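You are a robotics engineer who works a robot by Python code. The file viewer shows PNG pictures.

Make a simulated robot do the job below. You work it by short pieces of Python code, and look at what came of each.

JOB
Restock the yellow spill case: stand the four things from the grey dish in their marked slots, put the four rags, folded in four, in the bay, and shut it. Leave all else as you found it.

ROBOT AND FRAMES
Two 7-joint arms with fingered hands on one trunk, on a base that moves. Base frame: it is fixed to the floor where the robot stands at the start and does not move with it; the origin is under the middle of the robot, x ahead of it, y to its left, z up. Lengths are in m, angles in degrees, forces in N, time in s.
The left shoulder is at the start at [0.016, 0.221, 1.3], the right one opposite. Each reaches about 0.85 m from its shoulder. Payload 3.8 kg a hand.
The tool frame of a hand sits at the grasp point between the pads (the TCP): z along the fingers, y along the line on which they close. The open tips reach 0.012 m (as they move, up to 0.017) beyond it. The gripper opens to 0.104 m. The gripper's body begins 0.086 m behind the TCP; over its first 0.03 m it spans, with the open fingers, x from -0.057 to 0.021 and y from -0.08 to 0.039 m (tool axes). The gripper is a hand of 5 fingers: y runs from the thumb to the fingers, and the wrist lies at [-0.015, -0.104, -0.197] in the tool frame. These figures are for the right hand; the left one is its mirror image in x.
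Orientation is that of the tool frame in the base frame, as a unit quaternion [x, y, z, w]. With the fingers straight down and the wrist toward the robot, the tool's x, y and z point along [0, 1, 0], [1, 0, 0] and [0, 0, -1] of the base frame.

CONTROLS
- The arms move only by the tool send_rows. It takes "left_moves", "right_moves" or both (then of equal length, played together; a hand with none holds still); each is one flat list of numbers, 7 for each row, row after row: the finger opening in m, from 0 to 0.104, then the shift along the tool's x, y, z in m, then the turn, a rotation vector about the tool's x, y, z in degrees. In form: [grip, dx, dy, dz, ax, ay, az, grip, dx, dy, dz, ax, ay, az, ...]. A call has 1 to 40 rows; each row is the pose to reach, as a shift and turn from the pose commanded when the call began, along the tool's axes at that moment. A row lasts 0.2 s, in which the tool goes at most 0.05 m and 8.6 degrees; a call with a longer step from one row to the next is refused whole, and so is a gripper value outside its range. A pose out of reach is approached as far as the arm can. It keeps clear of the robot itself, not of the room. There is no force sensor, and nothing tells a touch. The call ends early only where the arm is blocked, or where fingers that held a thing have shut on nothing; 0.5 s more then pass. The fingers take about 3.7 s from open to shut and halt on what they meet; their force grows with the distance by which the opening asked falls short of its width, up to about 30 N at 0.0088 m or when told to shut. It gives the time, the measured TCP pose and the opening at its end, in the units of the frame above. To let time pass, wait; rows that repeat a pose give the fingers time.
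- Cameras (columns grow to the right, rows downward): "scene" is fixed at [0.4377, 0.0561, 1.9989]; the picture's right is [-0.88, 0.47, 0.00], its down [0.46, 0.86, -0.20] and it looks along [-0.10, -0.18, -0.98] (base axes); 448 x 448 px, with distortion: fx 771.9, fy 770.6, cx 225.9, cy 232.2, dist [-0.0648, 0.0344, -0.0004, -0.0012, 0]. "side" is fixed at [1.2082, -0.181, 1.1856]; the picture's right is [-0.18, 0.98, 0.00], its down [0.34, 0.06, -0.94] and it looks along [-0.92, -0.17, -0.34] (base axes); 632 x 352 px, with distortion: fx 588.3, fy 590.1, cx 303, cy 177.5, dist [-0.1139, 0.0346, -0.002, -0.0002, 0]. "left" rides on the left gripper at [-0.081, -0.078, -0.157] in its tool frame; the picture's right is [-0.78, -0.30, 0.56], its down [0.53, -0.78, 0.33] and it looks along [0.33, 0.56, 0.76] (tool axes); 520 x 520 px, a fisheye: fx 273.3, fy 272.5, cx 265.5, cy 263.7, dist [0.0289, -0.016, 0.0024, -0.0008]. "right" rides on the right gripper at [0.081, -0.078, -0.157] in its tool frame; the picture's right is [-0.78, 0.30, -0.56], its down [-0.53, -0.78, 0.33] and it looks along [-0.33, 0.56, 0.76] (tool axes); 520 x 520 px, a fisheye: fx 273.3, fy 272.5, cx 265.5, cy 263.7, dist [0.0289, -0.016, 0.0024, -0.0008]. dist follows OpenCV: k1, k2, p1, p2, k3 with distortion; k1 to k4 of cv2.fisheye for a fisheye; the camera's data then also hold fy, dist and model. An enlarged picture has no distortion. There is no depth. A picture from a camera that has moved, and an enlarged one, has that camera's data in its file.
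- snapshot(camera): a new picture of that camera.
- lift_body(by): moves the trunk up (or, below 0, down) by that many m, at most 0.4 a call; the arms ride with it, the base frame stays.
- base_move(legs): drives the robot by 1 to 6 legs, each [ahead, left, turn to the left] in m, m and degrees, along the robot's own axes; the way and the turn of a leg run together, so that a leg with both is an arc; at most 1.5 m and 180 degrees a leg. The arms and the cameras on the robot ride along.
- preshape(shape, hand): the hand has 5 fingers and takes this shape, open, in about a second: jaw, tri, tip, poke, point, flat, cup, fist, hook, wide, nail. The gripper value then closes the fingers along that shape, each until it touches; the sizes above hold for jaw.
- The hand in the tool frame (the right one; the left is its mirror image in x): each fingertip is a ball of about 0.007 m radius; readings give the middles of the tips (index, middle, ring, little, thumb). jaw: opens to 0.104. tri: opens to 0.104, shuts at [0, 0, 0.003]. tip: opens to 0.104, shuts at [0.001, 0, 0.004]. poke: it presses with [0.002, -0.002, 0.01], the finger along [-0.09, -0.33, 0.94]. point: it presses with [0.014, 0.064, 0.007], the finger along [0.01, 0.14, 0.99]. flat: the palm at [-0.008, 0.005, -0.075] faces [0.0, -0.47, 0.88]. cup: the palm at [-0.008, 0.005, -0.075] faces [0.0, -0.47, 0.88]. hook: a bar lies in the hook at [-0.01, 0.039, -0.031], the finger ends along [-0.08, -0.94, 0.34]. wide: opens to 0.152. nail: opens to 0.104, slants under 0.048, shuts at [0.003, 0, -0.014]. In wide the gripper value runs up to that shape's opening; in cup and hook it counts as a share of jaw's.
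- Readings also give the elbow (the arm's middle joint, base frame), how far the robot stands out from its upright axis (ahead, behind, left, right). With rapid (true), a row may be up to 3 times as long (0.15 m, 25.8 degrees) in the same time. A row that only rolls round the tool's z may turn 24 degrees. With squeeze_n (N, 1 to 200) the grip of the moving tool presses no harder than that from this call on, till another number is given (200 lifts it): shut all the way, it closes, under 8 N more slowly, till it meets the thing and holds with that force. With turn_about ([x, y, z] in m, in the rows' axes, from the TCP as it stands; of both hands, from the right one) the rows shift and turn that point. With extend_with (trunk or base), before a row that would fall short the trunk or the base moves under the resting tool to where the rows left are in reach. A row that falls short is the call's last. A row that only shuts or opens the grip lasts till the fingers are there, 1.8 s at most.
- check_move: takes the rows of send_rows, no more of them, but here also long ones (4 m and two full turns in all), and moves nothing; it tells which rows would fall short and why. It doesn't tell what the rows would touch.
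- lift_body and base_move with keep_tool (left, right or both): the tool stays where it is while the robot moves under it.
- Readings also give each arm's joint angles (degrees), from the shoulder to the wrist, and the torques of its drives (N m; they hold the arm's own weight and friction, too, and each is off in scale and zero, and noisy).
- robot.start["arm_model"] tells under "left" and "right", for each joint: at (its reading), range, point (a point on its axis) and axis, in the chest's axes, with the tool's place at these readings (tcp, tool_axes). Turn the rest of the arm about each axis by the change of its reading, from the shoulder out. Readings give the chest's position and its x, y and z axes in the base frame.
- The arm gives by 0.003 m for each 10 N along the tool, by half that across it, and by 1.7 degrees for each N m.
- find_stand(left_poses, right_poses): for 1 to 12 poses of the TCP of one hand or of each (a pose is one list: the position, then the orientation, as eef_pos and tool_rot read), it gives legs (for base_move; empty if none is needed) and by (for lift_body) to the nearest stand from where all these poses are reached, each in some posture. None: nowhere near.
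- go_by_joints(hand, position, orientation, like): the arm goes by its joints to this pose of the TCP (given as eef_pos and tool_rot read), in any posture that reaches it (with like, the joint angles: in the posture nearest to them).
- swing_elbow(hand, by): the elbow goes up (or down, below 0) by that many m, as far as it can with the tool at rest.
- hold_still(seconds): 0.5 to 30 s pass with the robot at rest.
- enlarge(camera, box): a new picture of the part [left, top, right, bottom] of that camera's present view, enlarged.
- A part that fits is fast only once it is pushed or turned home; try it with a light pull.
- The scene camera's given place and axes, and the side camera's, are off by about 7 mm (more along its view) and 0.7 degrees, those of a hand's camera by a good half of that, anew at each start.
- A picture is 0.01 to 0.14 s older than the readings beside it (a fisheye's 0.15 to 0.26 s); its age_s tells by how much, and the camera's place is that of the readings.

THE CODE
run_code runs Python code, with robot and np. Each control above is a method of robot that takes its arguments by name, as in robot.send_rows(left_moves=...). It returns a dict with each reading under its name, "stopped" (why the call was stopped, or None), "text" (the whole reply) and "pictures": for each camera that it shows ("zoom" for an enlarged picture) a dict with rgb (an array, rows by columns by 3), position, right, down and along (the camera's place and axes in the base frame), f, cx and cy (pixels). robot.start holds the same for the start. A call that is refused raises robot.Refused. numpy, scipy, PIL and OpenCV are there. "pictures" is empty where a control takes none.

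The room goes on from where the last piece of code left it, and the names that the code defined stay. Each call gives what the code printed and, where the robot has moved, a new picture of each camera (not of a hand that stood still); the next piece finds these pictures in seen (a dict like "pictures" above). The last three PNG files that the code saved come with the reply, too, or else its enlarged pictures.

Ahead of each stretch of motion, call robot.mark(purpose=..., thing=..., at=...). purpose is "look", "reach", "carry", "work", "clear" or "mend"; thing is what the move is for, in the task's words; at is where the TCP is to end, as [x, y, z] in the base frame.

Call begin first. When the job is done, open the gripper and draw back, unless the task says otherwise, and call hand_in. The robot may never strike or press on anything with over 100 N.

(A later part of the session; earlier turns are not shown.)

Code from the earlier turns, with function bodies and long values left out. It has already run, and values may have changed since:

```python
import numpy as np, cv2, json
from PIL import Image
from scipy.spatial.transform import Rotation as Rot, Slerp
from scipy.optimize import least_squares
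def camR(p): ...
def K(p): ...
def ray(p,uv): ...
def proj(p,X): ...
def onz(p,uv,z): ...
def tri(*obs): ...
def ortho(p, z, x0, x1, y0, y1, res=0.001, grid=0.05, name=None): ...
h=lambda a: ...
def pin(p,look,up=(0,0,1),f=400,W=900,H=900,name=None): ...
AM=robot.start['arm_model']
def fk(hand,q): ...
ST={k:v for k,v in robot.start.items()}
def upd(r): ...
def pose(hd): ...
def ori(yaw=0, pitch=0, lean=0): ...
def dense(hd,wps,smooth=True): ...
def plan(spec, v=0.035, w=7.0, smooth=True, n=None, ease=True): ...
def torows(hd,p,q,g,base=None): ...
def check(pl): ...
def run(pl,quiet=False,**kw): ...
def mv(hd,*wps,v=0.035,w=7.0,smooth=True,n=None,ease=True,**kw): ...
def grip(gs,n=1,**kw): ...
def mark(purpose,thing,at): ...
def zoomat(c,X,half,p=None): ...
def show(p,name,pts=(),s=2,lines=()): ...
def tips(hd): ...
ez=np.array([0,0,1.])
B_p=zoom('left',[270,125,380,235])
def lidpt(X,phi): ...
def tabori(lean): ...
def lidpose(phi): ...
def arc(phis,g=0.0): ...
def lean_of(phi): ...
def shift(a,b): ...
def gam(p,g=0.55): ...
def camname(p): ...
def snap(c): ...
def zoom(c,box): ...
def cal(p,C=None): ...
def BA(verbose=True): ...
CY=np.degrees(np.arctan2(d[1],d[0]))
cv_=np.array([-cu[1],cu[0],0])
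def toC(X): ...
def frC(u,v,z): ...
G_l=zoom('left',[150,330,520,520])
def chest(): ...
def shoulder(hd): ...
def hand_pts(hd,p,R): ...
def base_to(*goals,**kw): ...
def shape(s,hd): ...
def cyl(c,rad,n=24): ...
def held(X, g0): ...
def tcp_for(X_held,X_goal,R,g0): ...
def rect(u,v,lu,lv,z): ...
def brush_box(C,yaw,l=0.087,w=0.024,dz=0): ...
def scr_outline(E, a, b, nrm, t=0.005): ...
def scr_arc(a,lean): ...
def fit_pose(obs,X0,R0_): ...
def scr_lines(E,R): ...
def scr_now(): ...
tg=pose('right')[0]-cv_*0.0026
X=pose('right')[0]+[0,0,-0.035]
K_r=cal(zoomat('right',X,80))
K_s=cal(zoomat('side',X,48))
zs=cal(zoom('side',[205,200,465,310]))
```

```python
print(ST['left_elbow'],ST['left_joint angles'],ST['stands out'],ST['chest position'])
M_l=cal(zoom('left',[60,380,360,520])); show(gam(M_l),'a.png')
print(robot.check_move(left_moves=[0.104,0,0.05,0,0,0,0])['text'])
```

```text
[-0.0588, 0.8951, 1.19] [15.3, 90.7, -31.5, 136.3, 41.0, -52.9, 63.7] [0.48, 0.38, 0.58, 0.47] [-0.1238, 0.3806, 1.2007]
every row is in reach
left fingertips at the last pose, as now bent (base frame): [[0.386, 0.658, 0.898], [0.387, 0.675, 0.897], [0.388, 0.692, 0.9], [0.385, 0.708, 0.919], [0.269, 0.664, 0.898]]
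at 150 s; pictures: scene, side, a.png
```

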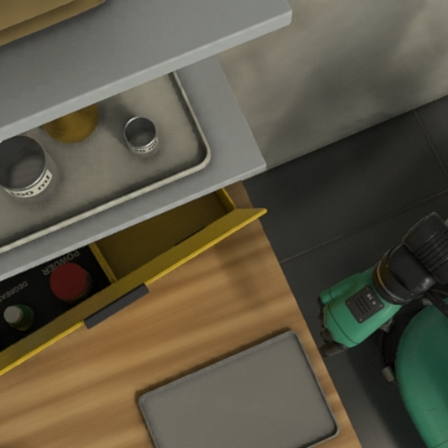

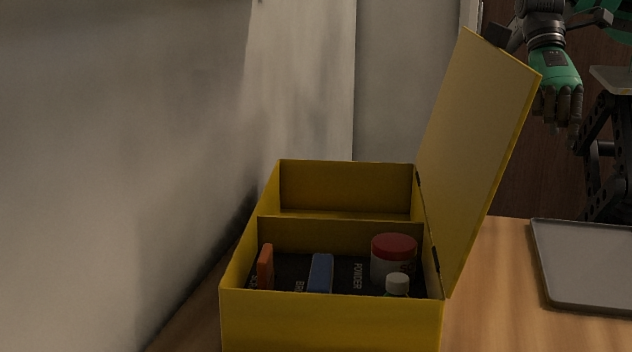

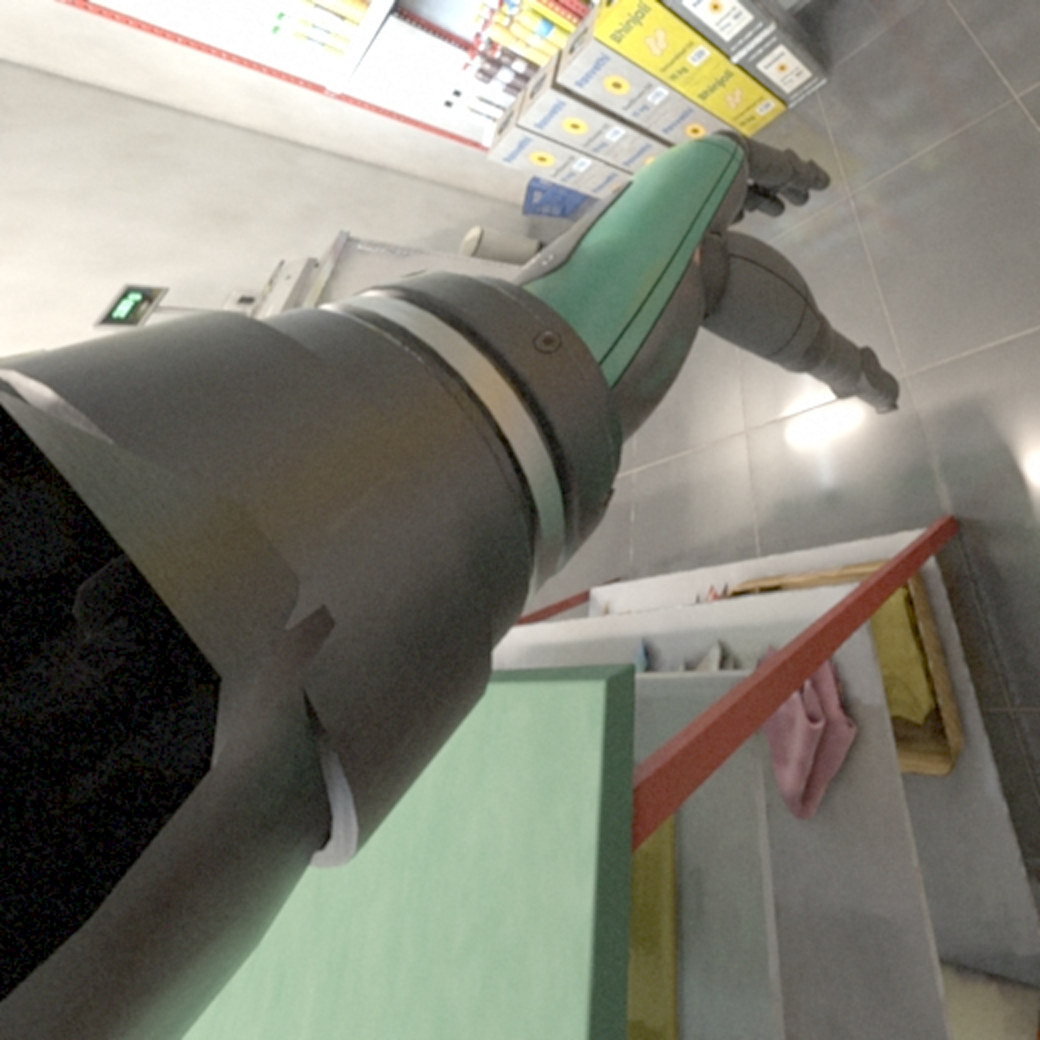

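```python
print('bench corner',tri((cal(G_l),h((24,826))),(M_l,h((608,680)))))
def ik(hd,p,R,q0,chestpose=None,elbow=None,wq=0.002):
    c,Rc=chestpose or chest(); pt=Rc.T@(np.array(p)-c); Rt=Rc.T@R.as_matrix(); lo,hi=np.array(AM[hd]['range']).T
    q0=np.clip(np.array(q0,float),lo+0.1,hi-0.1)
    def res(q):
        pts,ax,t,Rm=fk(hd,q); r=[*(t-pt)*100,*Rot.from_matrix(Rm@Rt.T).as_rotvec()*20,*(q-q0)*wq]
        return r
    s=least_squares(res,q0,bounds=(lo,hi)); pts,ax,t,Rm=fk(hd,s.x)
    return s.x.round(1),(c+pts@Rc.T).round(3),round(float(np.linalg.norm(t-pt)),4)
pL=np.array([-0.119+0.41,0.38+0.24,0.95]); RL=ori(-5,0,0)
q,pts,e_=ik('left',pL,RL,[5,20,5,130,20,-90,10]); print(q,pts[3],e_)
mark('reach','rags',pL)
r=upd(robot.go_by_joints(hand='left',position=list(map(float,pL)),orientation=list(map(float,RL.as_quat())),like=list(map(float,q)))); print(ST['left_eef_pos'],ST['left_elbow'],ST['left_joint angles'],ST['stands out'])
```

```text
bench corner (array([0.1199, 1.0656, 0.7734]), array([0.0018, 0.0018]))
[   6.8   21.4    3.6  137.7   23.  -100.1   10.1] [-0.048  0.711  0.927] 0.0
[0.2909, 0.6201, 0.9504] [-0.0509, 0.802, 0.986] [6.6, 43.2, -2.2, 137.8, 34.8, -90.4, 27.7] [0.49, 0.38, 0.5, 0.47]
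at 153 s; pictures: scene, left, side
```

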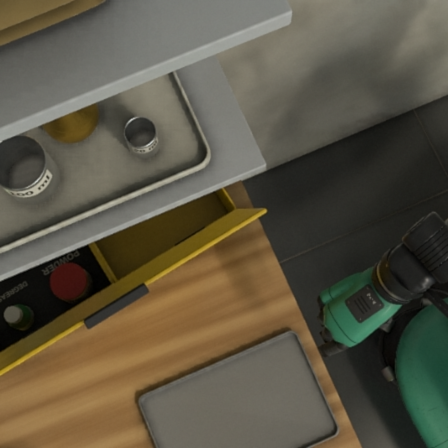

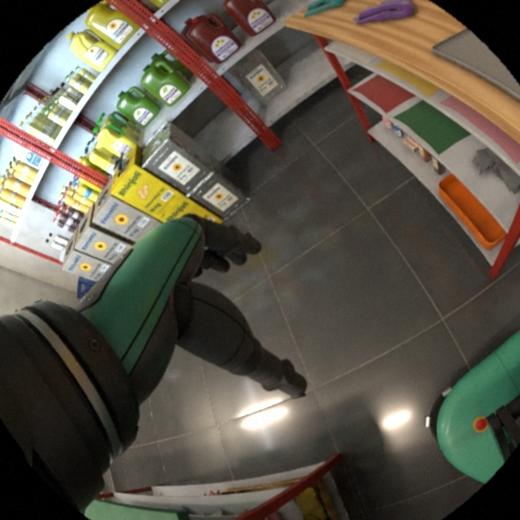

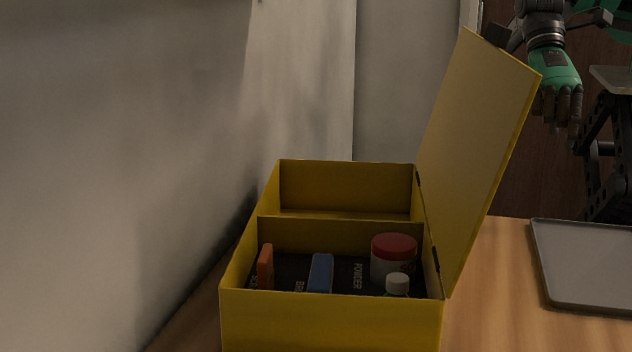

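```python
def base_to(*goals,**kw):
    x,y,th=ST['robot x, y, heading']; legs=[]
    for gx,gy,gth in goals:
        dth=np.radians(gth-th); a=np.radians(th)+dth/2; k=1 if abs(dth)<1e-3 else (dth/2)/np.sin(dth/2)
        c,s=np.cos(a),np.sin(a); dx,dy=gx-x,gy-y
        legs.append([float(k*(c*dx+s*dy)),float(k*(-s*dx+c*dy)),float(gth-th)]); x,y,th=gx,gy,gth
    r=upd(robot.base_move(legs=legs,**kw)); print('base',ST['robot x, y, heading'],'R',ST['right_eef_pos'],'L',ST['left_eef_pos']); return r
mark('reach','purple rag',(0.89,0.0,0.95))
r=base_to((0.12,0.61,0),(0.56,0.60,0),(0.90,0.53,-94))
```

```text
base [0.8986, 0.531, -93.9] R [0.5551, 0.1753, 0.9358] L [1.1071, 0.1052, 0.9509]
at 163 s; pictures: scene, right, left, side
```

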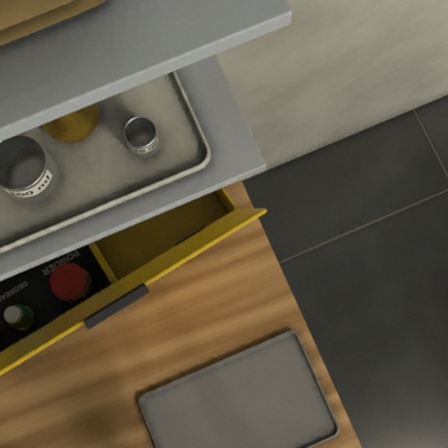

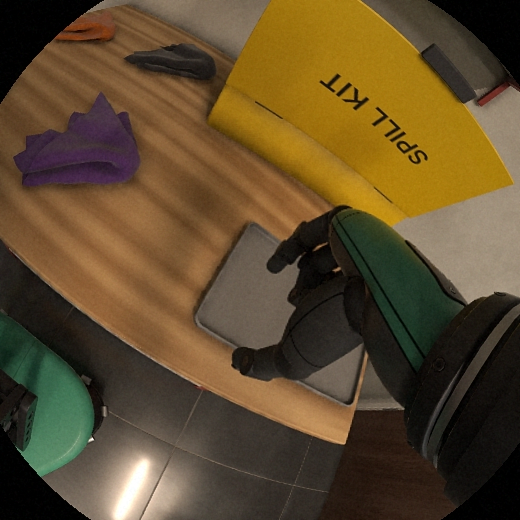

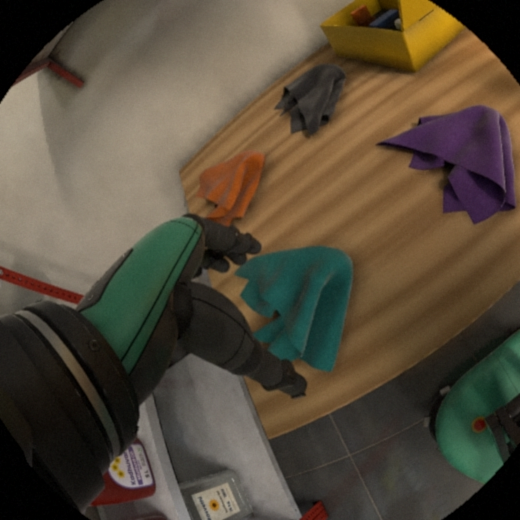

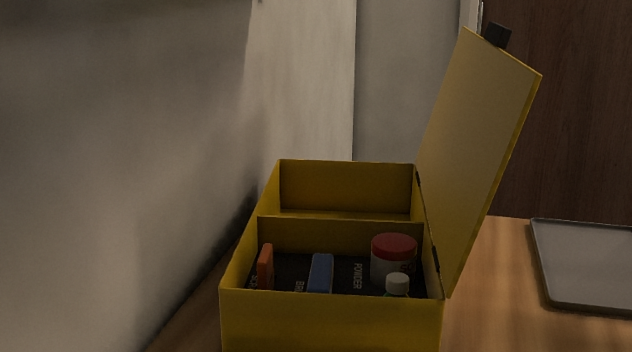

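```python
TY=-94.2; wf=np.array([np.cos(np.radians(TY)),np.sin(np.radians(TY)),0]); wl=np.array([-wf[1],wf[0],0])
WO=np.array([0.3087,0.245,0.])+wl*0.57   # on the table's edge
ZT=0.80
def W(f,l,z): return WO+wf*f+wl*l+ez*z
def toW(X): X=np.array(X)-WO; return np.stack([X@wf,X@wl,X[...,2]],-1).round(4)
def wori(yaw=0,pitch=0,lean=0): return ori(TY+yaw,pitch,lean)
def orthoW(p,z,f0,f1,l0,l1,res=0.0005,grid=0.05,name=None,g=0.6,pts=()):
    fs=np.arange(f1,f0,-res); ls=np.arange(l1,l0,-res); F,Lg=np.meshgrid(fs,ls,indexing='ij')
    X=WO+F[...,None]*wf+Lg[...,None]*wl+ez*z
    uv=proj(p,X).astype(np.float32); im=cv2.remap(gam(p,g)['rgb'],uv[...,0],uv[...,1],cv2.INTER_CUBIC); ov=im.copy()
    for x in np.arange(np.ceil(f0/grid)*grid,f1,grid):
        r_=int(round((f1-x)/res)); cv2.line(ov,(0,r_),(im.shape[1],r_),(255,255,255),1)
        for I in (im,ov): cv2.putText(I,f'{x:.2f}',(2,r_-2),0,0.45,(0,0,255),1)
    for y in np.arange(np.ceil(l0/grid)*grid,l1,grid):
        c=int(round((l1-y)/res)); cv2.line(ov,(c,0),(c,im.shape[0]),(255,255,255),1)
        for I in (im,ov): cv2.putText(I,f'{y:.2f}',(c+2,14),0,0.45,(0,0,255),1)
    im=cv2.addWeighted(im,0.8,ov,0.2,0)
    for X in pts:
        w_=toW(X); cv2.drawMarker(im,(int((l1-w_[1])/res),int((f1-w_[0])/res)),(255,0,255),cv2.MARKER_CROSS,12,1)
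    if name: Image.fromarray(im).save(name)
    return im
def zoombox(c,Xs,margin=6):
    # enlarged picture that holds all the points Xs
    p=cal(snap(c)); Xs=np.array(Xs); uv=proj(p,Xs); cen=(uv.min(0)+uv.max(0))/2; half=(uv.max(0)-uv.min(0)).max()/2*0.8
    for i in range(6):
        b=[max(0,cen[0]-half),max(0,cen[1]-half),min(520,cen[0]+half),min(520,cen[1]+half)]
        z=cal(zoom(c,b)); u=proj(z,Xs)
        if u.min()>margin and u.max()<520-margin: break
        half*=1.15
    return z
print('base in W',toW([0.8986,0.531,0]),'case far corners',toW(frC(0.2,0.11,0)),toW(frC(0.2,-0.11,0)),'lid far top',toW(frC(0.2,0.175,1.1)),'dish',toW([0.575,0.19,0]),toW([0.565,0.0,0]))
N_l=cal(zoom('left',[370,95,520,235])); N_r=cal(zoom('right',[10,75,150,215])); N_t=cal(zoom('left',[225,230,375,380]))
show(gam(N_l),'a.png'); show(gam(N_r),'b.png')
orthoW(cal(snap('left')),0.803,-0.05,0.7,-0.3,0.42,res=0.0008,name='c.png')
```

```text
base in W [-0.3284 -0.0026  0.    ] case far corners [ 0.3479 -0.1318  0.    ] [ 0.5655 -0.0991  0.    ] lid far top [ 0.2836 -0.1415  1.1   ] dish [ 0.0353 -0.3004  0.    ] [ 0.2256 -0.2964  0.    ]
at 163 s; pictures: a.png, b.png, c.png
```

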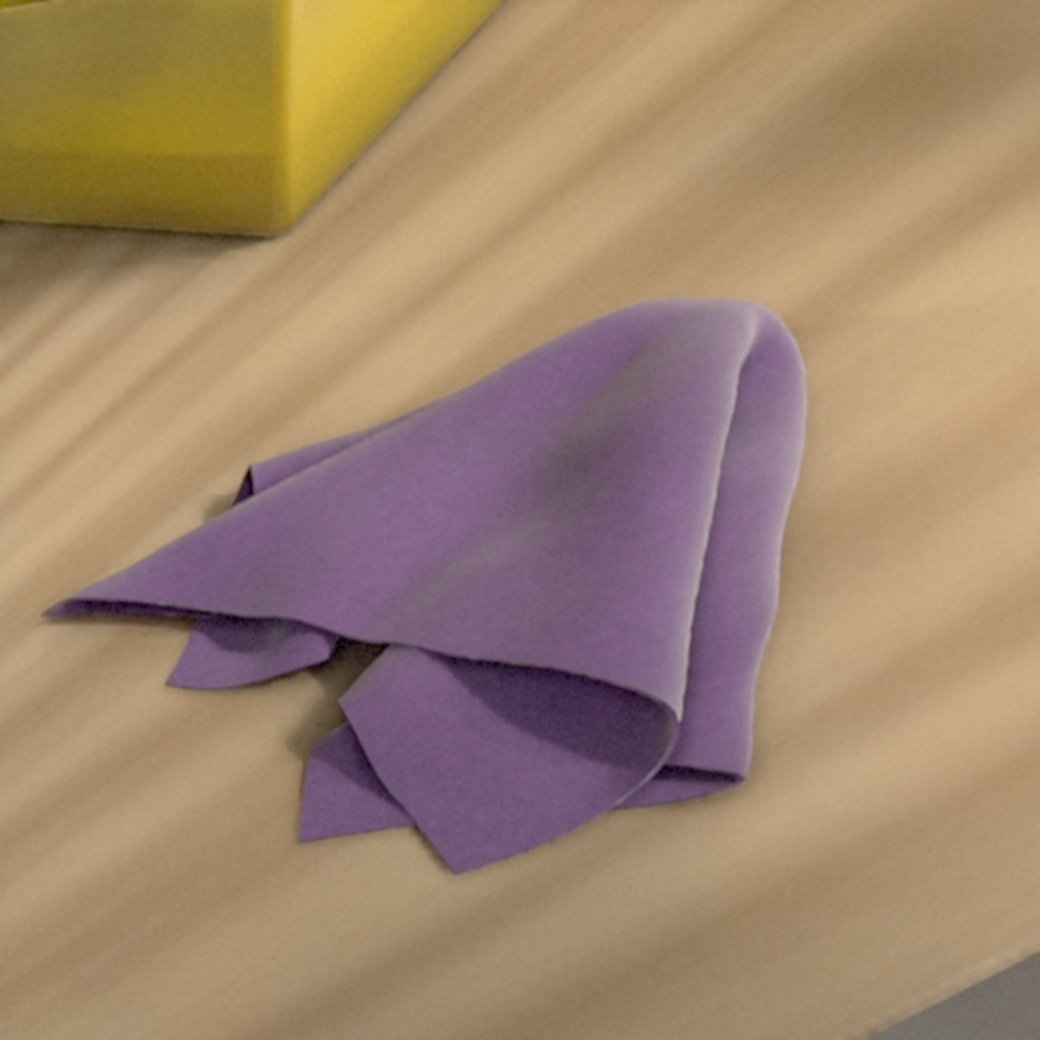

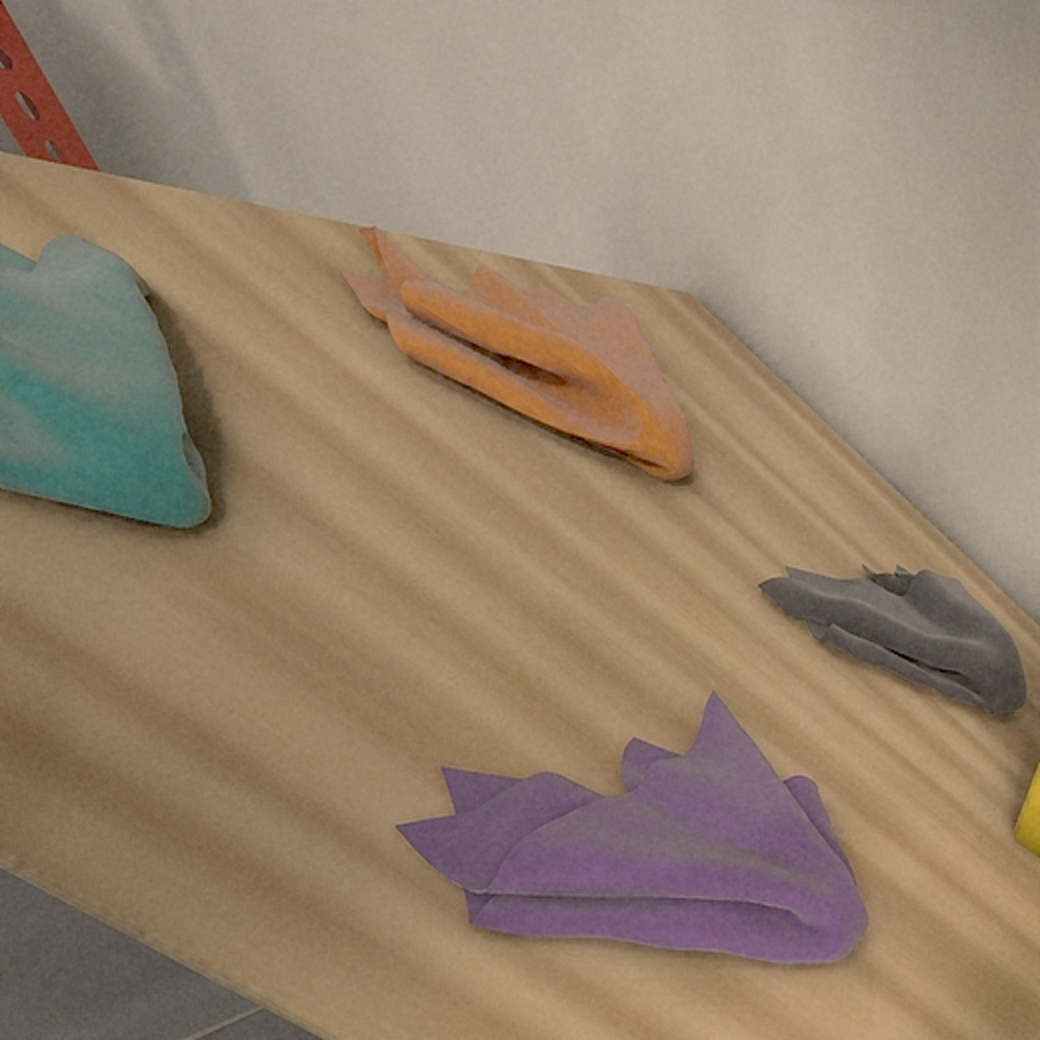

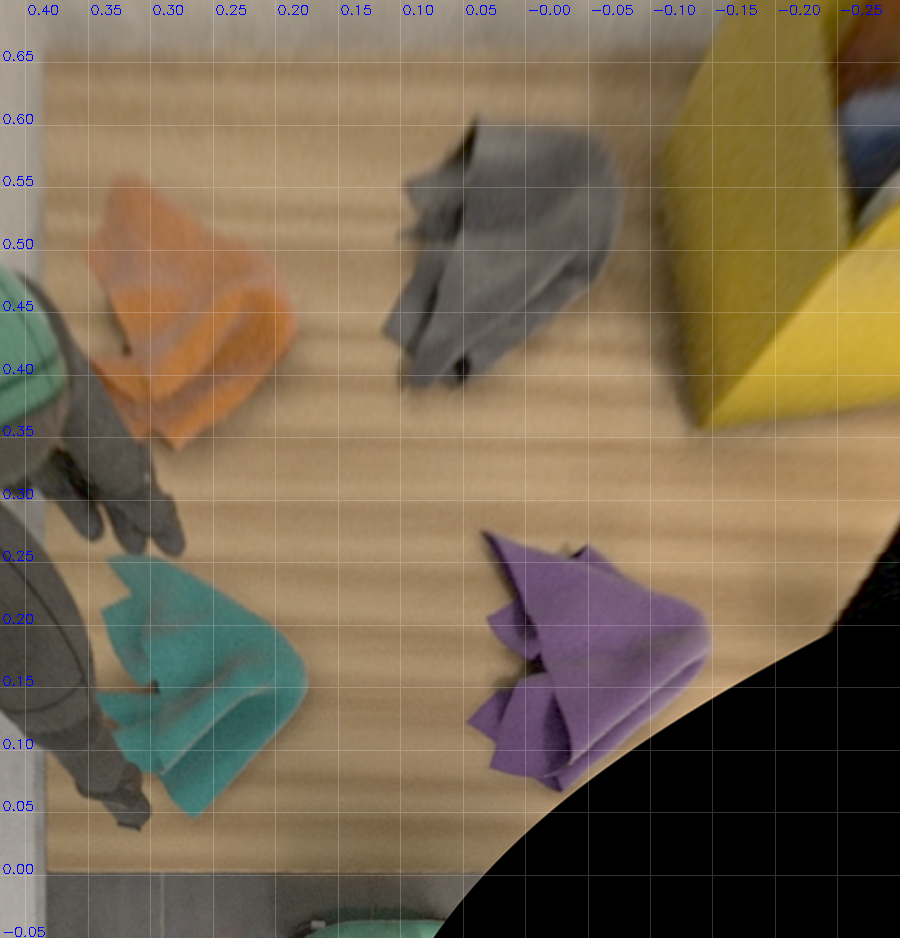

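```python
cB=cal(B_p)
PC={}
for k,o in dict(A=[(N_l,h((43,615))),(N_r,h((713,691))),(cB,h((742,151)))],B=[(N_l,h((458,874))),(N_r,h((396,827))),(cB,h((122,645)))],C=[(N_l,h((299,841))),(N_r,h((441,766))),(cB,h((216,519)))],D=[(N_l,h((167,684))),(N_r,h((636,737))),(cB,h((518,354)))],
    foldAB=[(N_l,h((682,716))),(N_r,h((478,890))),(cB,h((132,766)))],foldBC=[(N_l,h((750,776))),(N_r,h((473,926))),(cB,h((104,823)))],hump=[(N_l,h((340,701))),(N_r,h((550,772))),(cB,h((312,511)))],apex=[(N_l,h((750,310))),(N_r,h((845,925))),(cB,h((620,860)))]).items():
    X,e_=tri(*o); PC[k]=X; print(k,toW(X),e_)
print('edge A-B',np.linalg.norm(PC['A']-PC['foldAB'])+np.linalg.norm(PC['B']-PC['foldAB']),[round(np.linalg.norm(PC[k]-PC['apex']),3) for k in 'ABCD'])
orthoW(N_l,0.806,0.03,0.33,-0.17,0.1,res=0.0003,grid=0.02,name='a.png',pts=[PC[k] for k in 'ABCD'])
show(gam(N_t),'b.png')
```

```text
A [0.2696 0.0381 0.8081] [0.0008 0.0018 0.0014]
B [0.0852 0.0279 0.8026] [0.0004 0.002  0.0018]
C [0.1221 0.0467 0.803 ] [0.0006 0.0017 0.0015]
D [0.2055 0.0306 0.8036] [0.0011 0.0023 0.0016]
foldAB [ 0.0791 -0.0249  0.8191] [0.0045 0.0046 0.0004]
foldBC [ 0.0641 -0.0275  0.8082] [0.0005 0.0021 0.002 ]
hump [0.146  0.013  0.8182] [0.0014 0.0012 0.0008]
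apex [ 0.1694 -0.1269  0.8228] [0.0007 0.001  0.0016]
edge A-B 0.2566964769256984 [np.float64(0.194), np.float64(0.177), np.float64(0.181), np.float64(0.163)]
at 163 s; pictures: a.png, b.png
```

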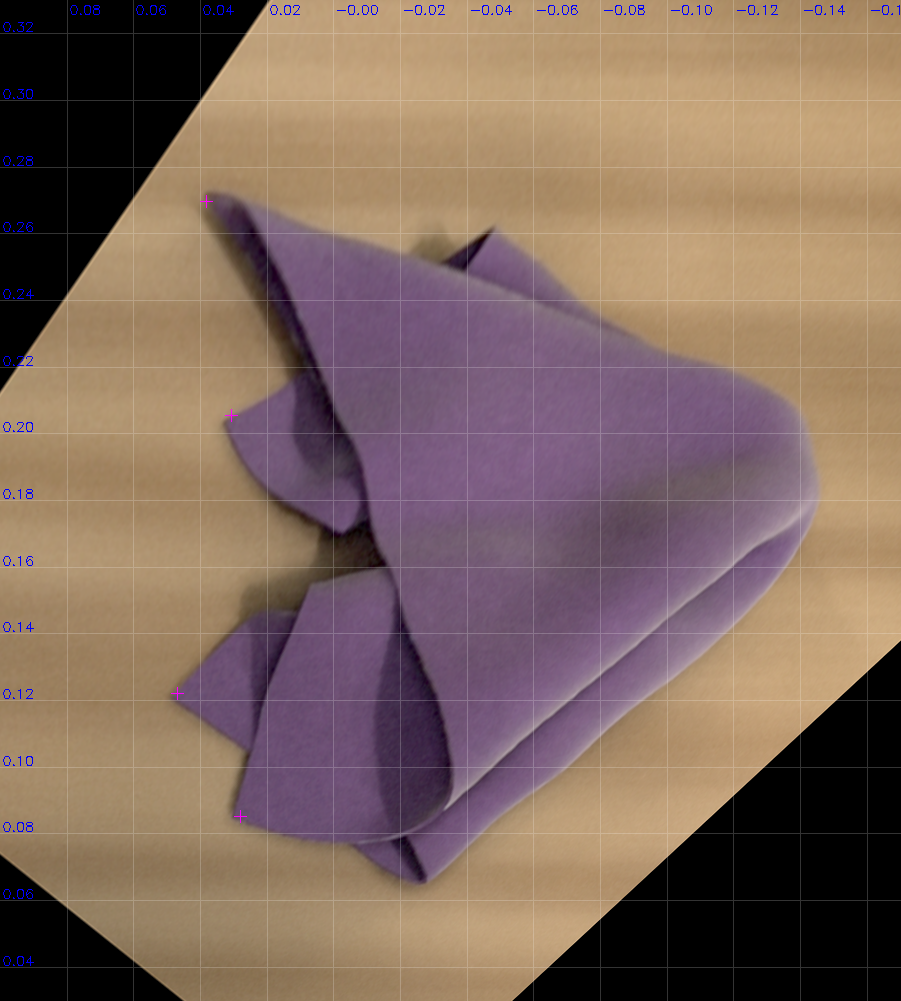

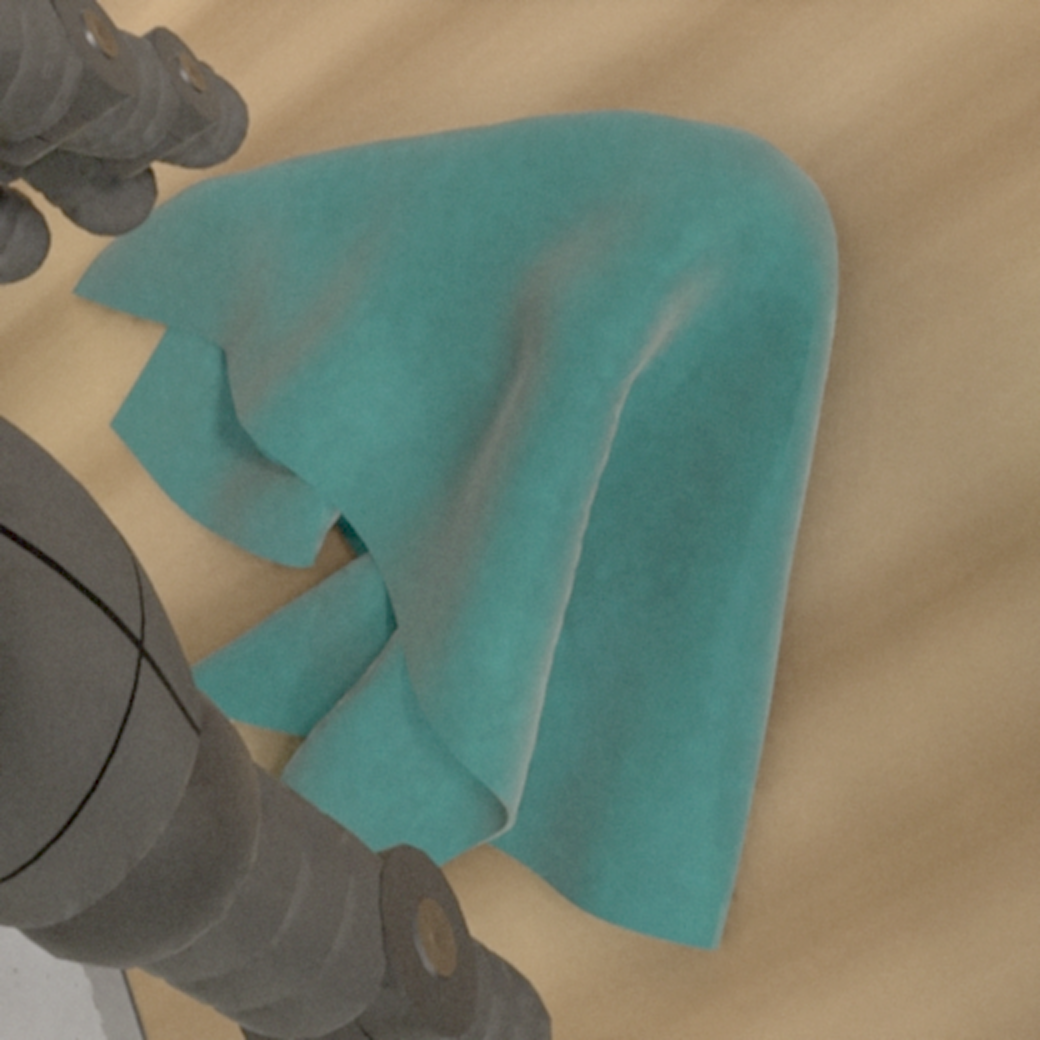

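```python
gA=W(0.254,0.020,0.8135)
mark('reach','purple rag',gA)
r=upd(robot.lift_body(by=0.07)); print(ST['chest position'],toW(pose('right')[0]),toW(pose('left')[0]))
shape('tip','left')
pl=plan({'right':[(W(0.17,-0.12,0.93),wori(-8),0.05),(gA+[0,0,0.035],wori(-25),0.036)],'left':[(W(0.12,0.26,0.96),wori(-12),0.07),(W(0.17,0.26,0.91),wori(-20),0.04)]},v=0.04)
check(pl)
print({k:toW(v) for k,v in hand_pts('right',gA,wori(-25)).items()}); print({k:toW(v) for k,v in hand_pts('left',W(0.17,0.26,0.91),wori(-20)).items()})
```

```text
[0.9008, 0.5523, 1.2719] [ 0.0513 -0.3184  1.0048] [0.0808 0.2369 1.0195]
left tip 0.0977 [[-0.0004, 0.059, 0.0018], [0.0086, -0.0043, -0.0422], [0.025, -0.0068, -0.052], [0.0358, -0.009, -0.0542], [0.0003, -0.0591, 0.0012]]
every row is in reach
left fingertips at the last pose, as now bent (base frame): [[1.1, -0.038, 0.907], [1.133, 0.015, 0.954], [1.15, 0.012, 0.961], [1.16, 0.008, 0.966], [1.148, 0.07, 0.908]]
right fingertips at the last pose, as now bent (base frame): [[0.859, -0.085, 0.844], [0.873, -0.043, 0.895], [0.86, -0.033, 0.903], [0.851, -0.026, 0.91], [0.897, -0.015, 0.845]]
{'wrist': array([0.153 , 0.0506, 1.0107]), 'cam': array([0.2175, 0.1264, 0.9705]), 'idxknuckle': array([0.3032, 0.0191, 0.8785]), 'littleknuckle': array([ 0.267 , -0.0468,  0.8735]), 'thumbbase': array([0.1996, 0.0454, 0.8935])}
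{'wrist': array([0.0769, 0.3098, 1.1072]), 'cam': array([0.069 , 0.2106, 1.067 ]), 'idxknuckle': array([0.2054, 0.2258, 0.975 ]), 'littleknuckle': array([0.2264, 0.298 , 0.97  ]), 'thumbbase': array([0.1136, 0.2805, 0.99  ])}
at 165 s; pictures: scene, right, left, side
```

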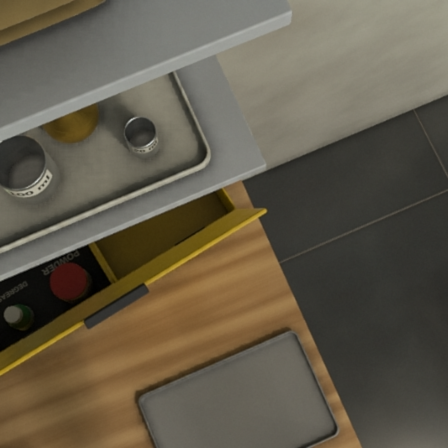

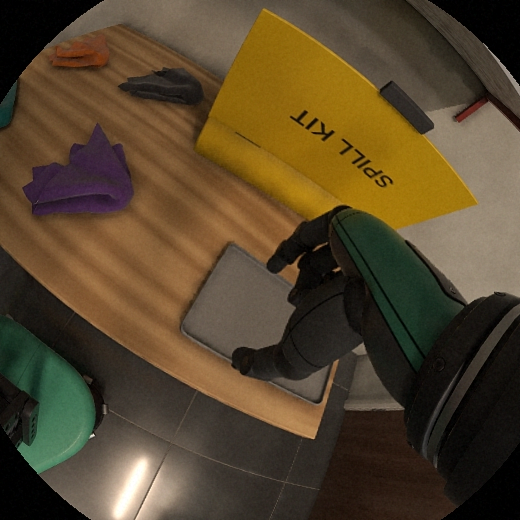

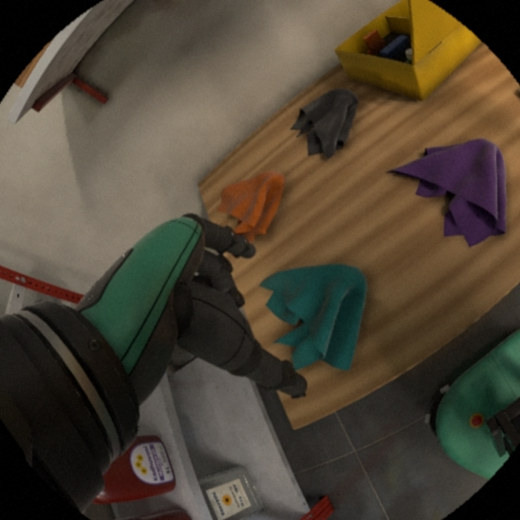

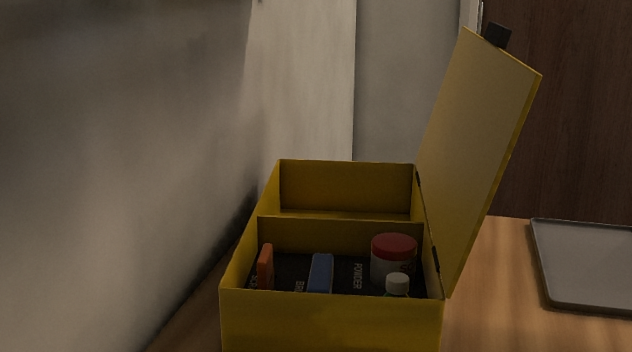

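```python
T_teal=cal(zoom('left',[250,250,380,380])); T_or=cal(zoom('left',[210,160,300,250])); T_gr=cal(zoom('left',[285,80,370,165]))
r=run(pl)
zr=cal(zoomat('right',gA-[0,0,0.005],70)); zl=cal(zoomat('left',gA,50))
show(gam(zr),'a.png',pts=list(tips('right')[[0,4]])+[PC['A'],gA-[0,0,0.008]]); show(gam(zl),'b.png',pts=list(tips('right')[[0,4]])+[PC['A'],gA-[0,0,0.008]])
print(ST['right_fingertips'])
```

```text
right rows 12 at [ 0.8786 -0.0508  0.8483] err mm [ 0.1  0.7 -0.2] deg 0.3 grip 0.0377 elbow [0.7159, 0.305, 1.0832] q [47.9, -5.8, -54.0, 52.8, -2.7, -76.4, 74.7]
left rows 12 at [1.1233 0.0149 0.9104] err mm [-0.7  0.2  0.4] deg 0.3 grip 0.0403 elbow [1.296, 0.4079, 1.055] q [14.5, 40.3, -14.7, 103.8, 42.9, -66.1, 0.6]
[[0.0007, 0.0251, 0.0038], [-0.0089, -0.0047, -0.0466], [-0.0252, -0.0064, -0.056], [-0.0352, -0.0082, -0.0625], [-0.0007, -0.0254, 0.003]]
at 171 s; pictures: scene, right, left, side, a.png, b.png
```

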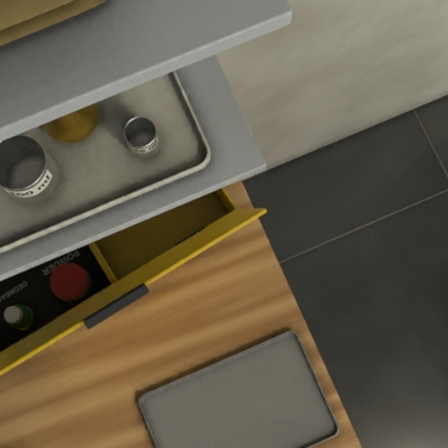

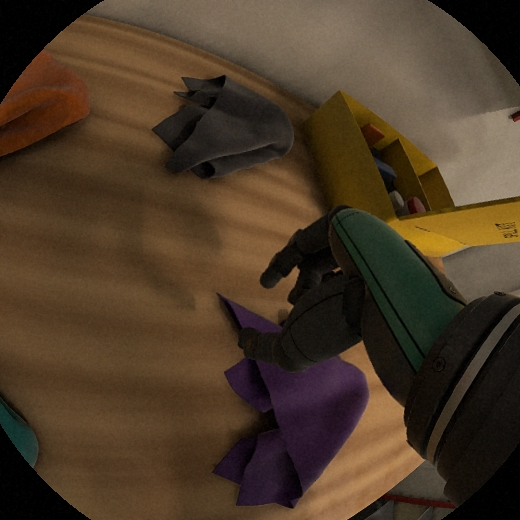

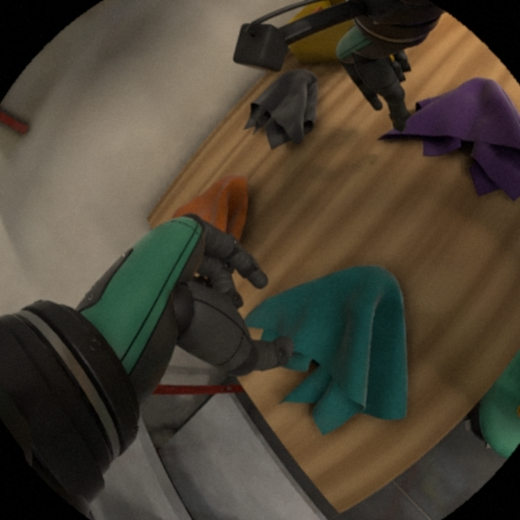

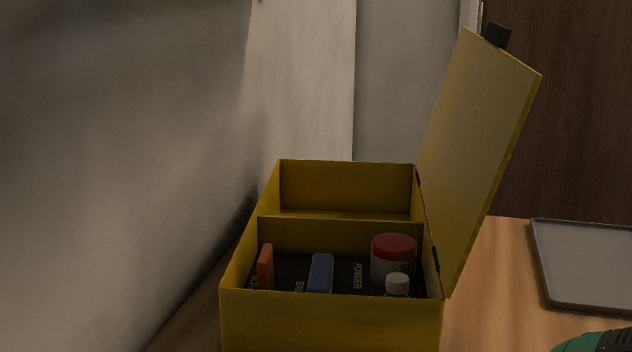

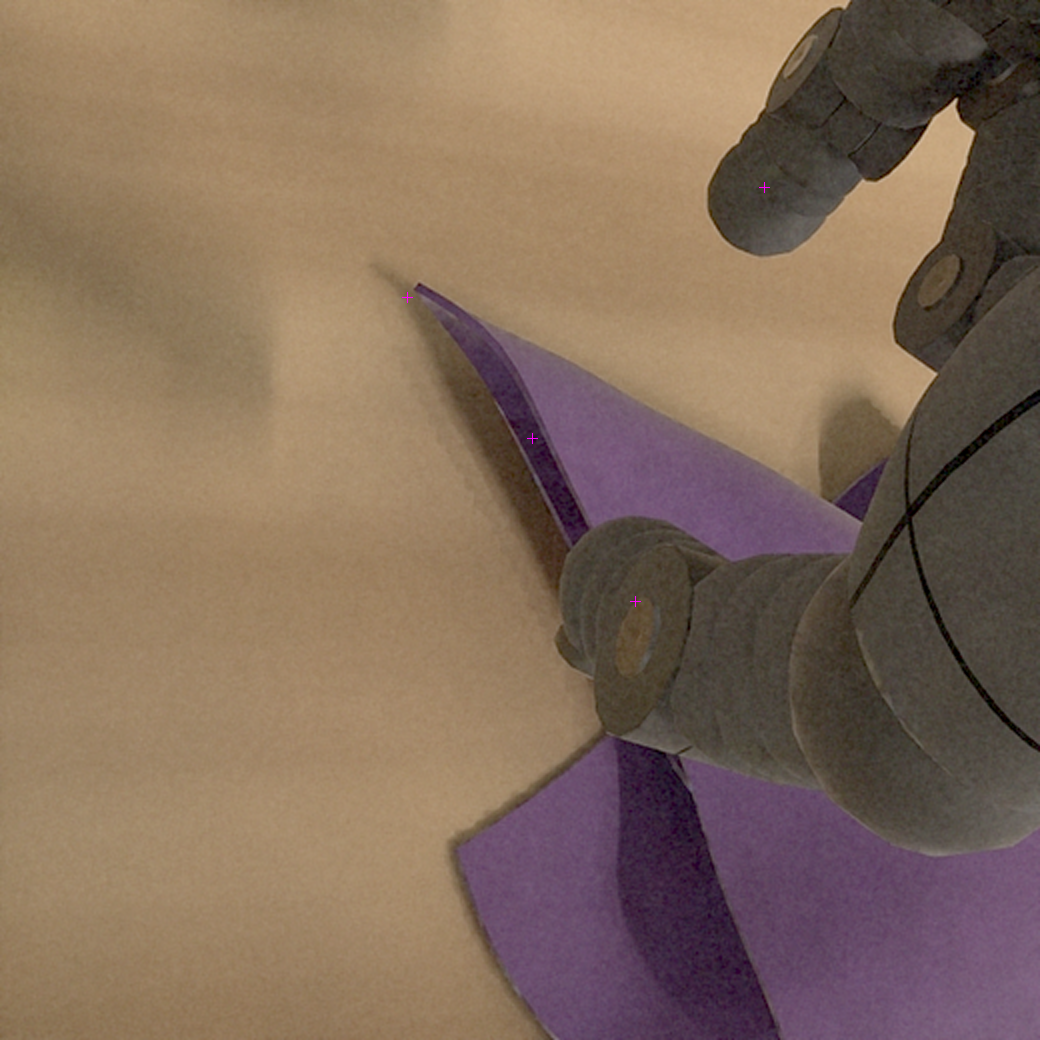

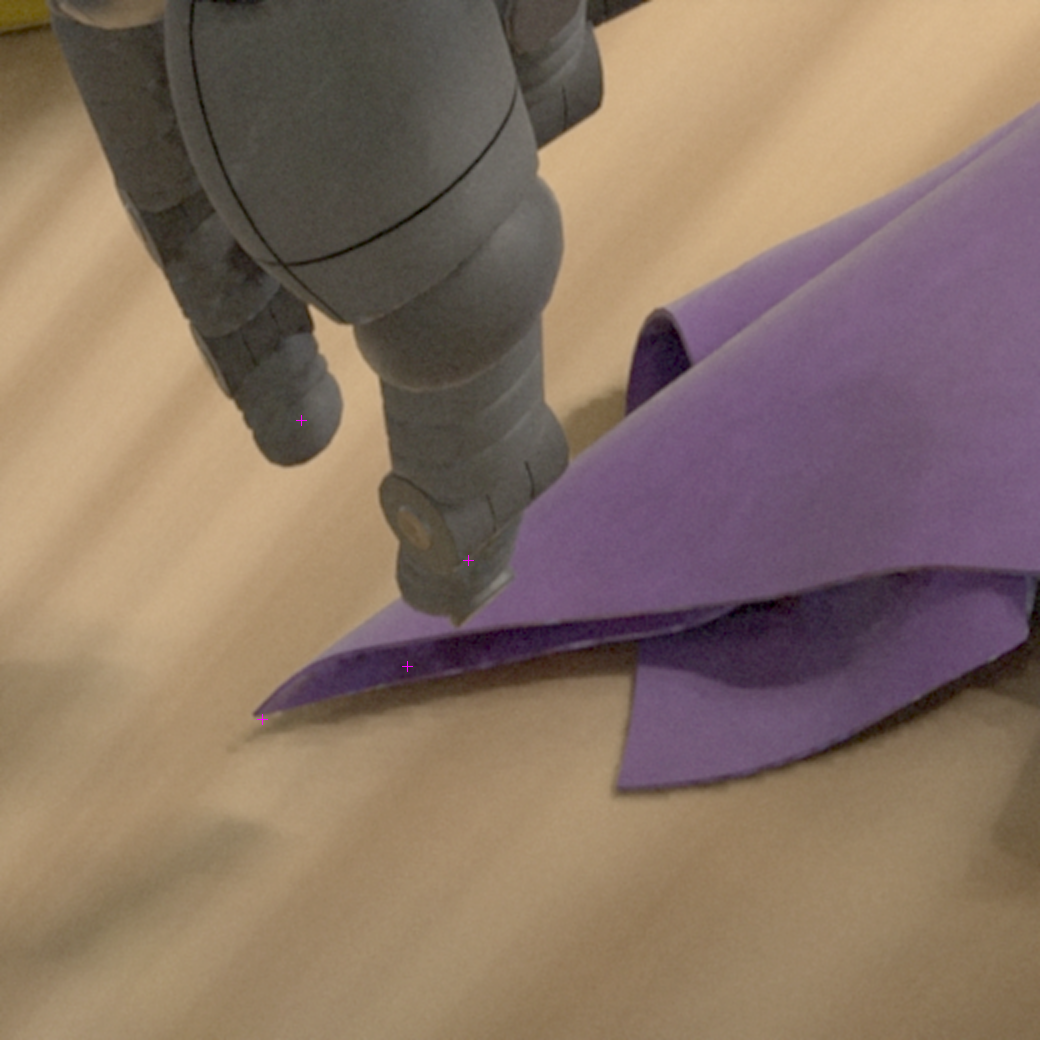

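```python
gA=W(0.2575,0.021,0.8125)
mark('reach','purple rag',gA)
r=mv('right',(gA+[0,0,0.012],None,0.032),(gA,None,0.03),v=[0.015,0.006])
r=grip({'right':0.0},squeeze_n=15); print(ST['right_fingertips'],ST['right_eef_pos'])
zl=cal(zoomat('left',gA,40)); show(gam(zl),'a.png',s=1)
mark('work','purple rag',gA+[0,0,0.04])
r=mv('right',(gA+[0,0,0.04]-wl*0.01,),v=0.012); print(ST['right_fingertips'])
zr=cal(zoomat('right',pose('right')[0],60)); zl=cal(zoomat('left',gA+[0,0,0.02],55))
show(gam(zr),'b.png',s=1); show(gam(zl),'c.png')
```

```text
right rows 5 at [ 0.8799 -0.0553  0.8136] err mm [ 0.6 -0.2  1.1] deg 0.3 grip 0.0281 elbow [0.7231, 0.2941, 1.0999] q [53.0, -6.8, -66.2, 42.0, 6.7, -68.7, 81.7]
{'right': 0.0}
[[0.0032, 0.004, 0.0044], [-0.0091, -0.004, -0.0522], [-0.0246, -0.0076, -0.0597], [-0.0353, -0.0072, -0.066], [-0.0008, -0.0061, 0.0027]] [0.881, -0.0552, 0.8135]
right rows 5 at [ 0.8677 -0.0541  0.8508] err mm [-1.6  0.3 -1.7] deg 0.1 grip 0.0 elbow [0.685, 0.282, 1.111] q [57.1, 0.8, -72.3, 54.5, 15.4, -75.3, 83.4]
[[0.0032, 0.004, 0.0044], [-0.0096, -0.0025, -0.058], [-0.0254, -0.0049, -0.0651], [-0.0379, -0.0063, -0.0698], [-0.0008, -0.0061, 0.0027]]
at 176 s; pictures: scene, right, side, a.png, b.png, c.png
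```

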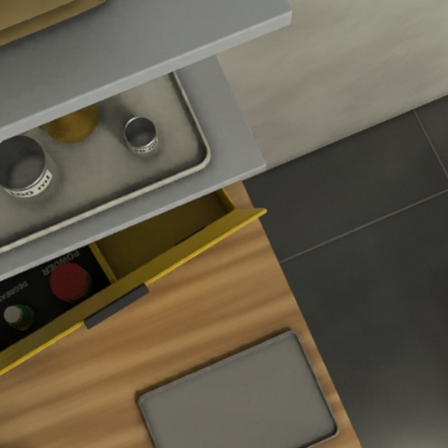

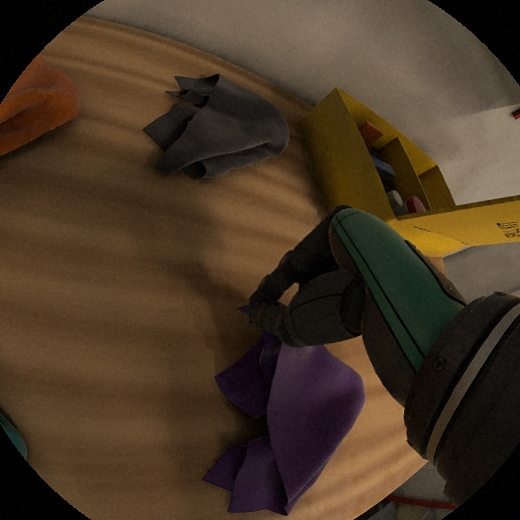

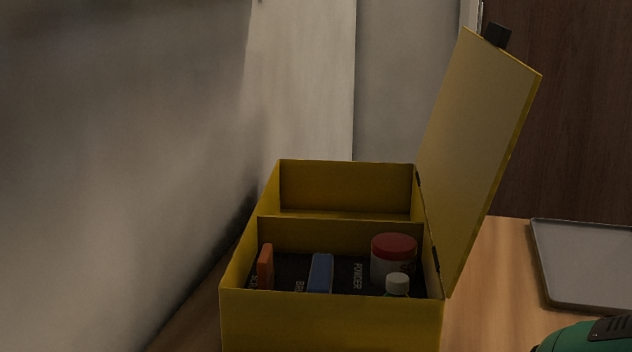

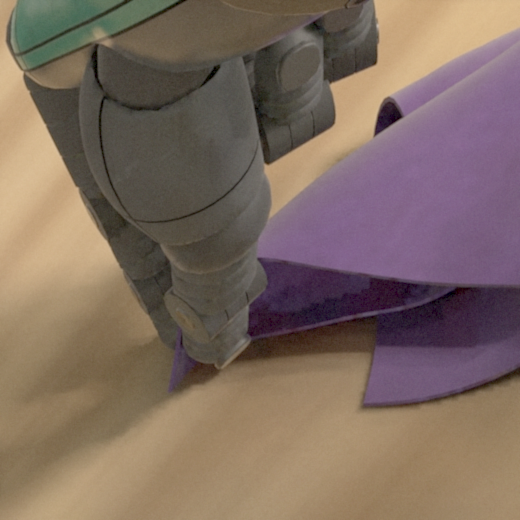

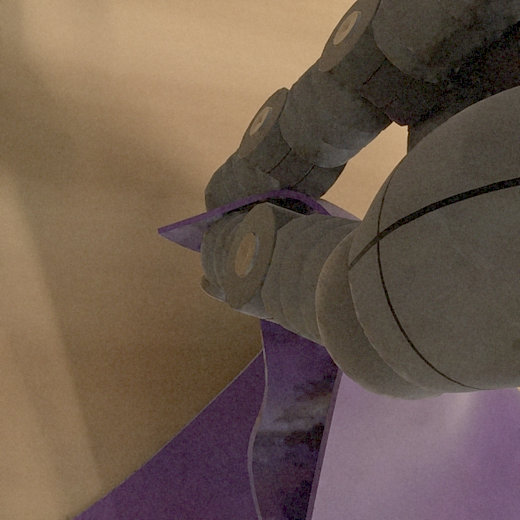

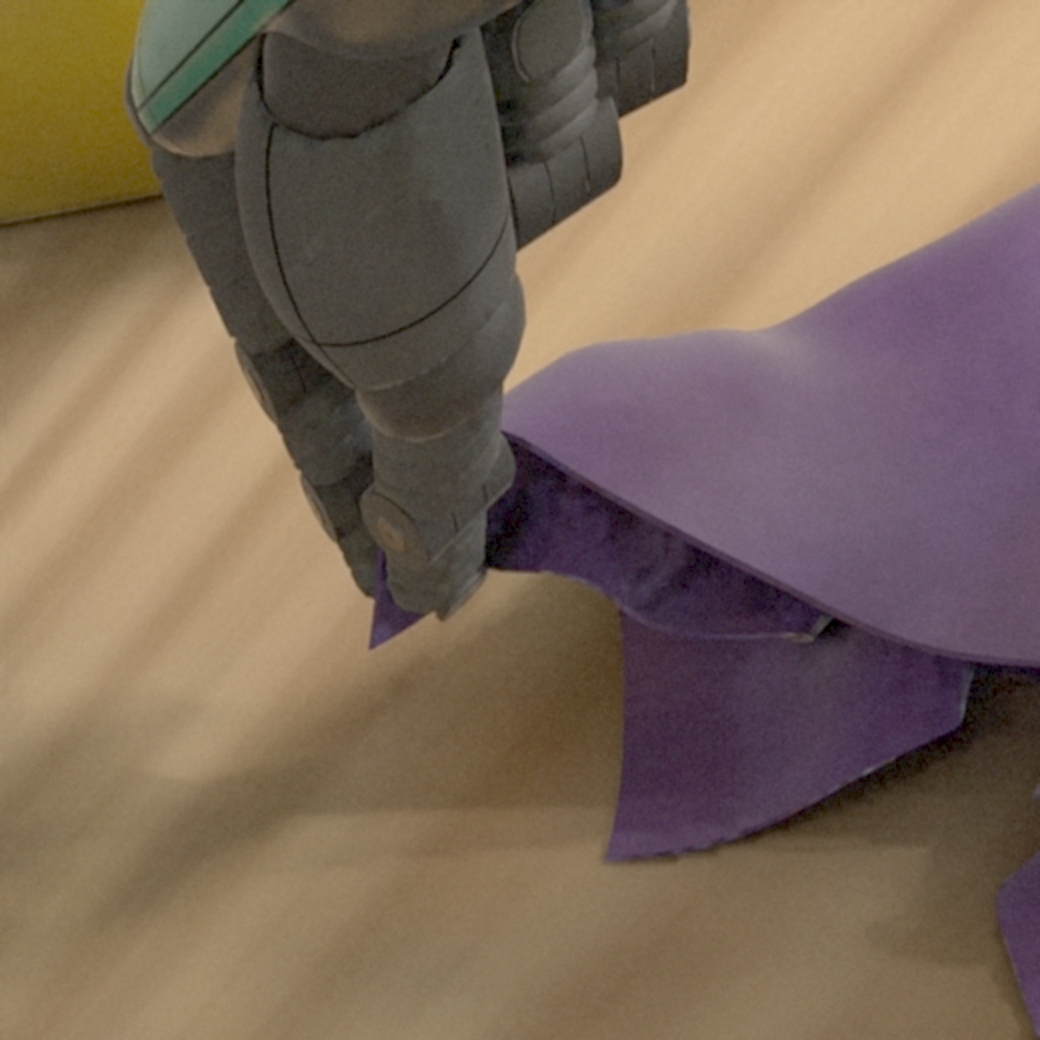

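```python
gD=W(0.200,0.012,0.8135)
mark('reach','purple rag',gD)
pl=plan({'right':[(W(0.235,-0.06,0.89),wori(5)),(W(0.19,-0.125,0.895),wori(38))],'left':[(W(0.18,0.18,0.90),wori(-22),0.04),(gD+[0,0,0.035]+wl*0.005,wori(-22),0.04)]},v=0.03)
r=run(pl)
zl=cal(zoomat('left',gD,90)); zr=cal(zoomat('right',gD,70))
show(gam(zl),'a.png',pts=list(tips('left')[[0,4]])+[PC['D'],gD-[0,0,0.011]]); show(gam(zr),'b.png',pts=list(tips('left')[[0,4]])+[PC['D'],gD-[0,0,0.011]])
```

```text
right rows 12 at [0.7391 0.0225 0.8961] err mm [ 0.5 -0.4  1.1] deg 0.4 grip 0.0 elbow [0.4711, 0.3581, 1.1491] q [56.2, 47.0, -72.7, 95.3, 58.4, -46.3, 11.7]
left rows 12 at [0.8791 0.0033 0.848 ] err mm [-0.4  0.8 -0.5] deg 0.5 grip 0.0384 elbow [1.147, 0.3439, 1.022] q [28.9, 11.2, -39.6, 84.6, 15.0, -63.5, 16.6]
at 179 s; pictures: scene, right, left, side, a.png, b.png
```

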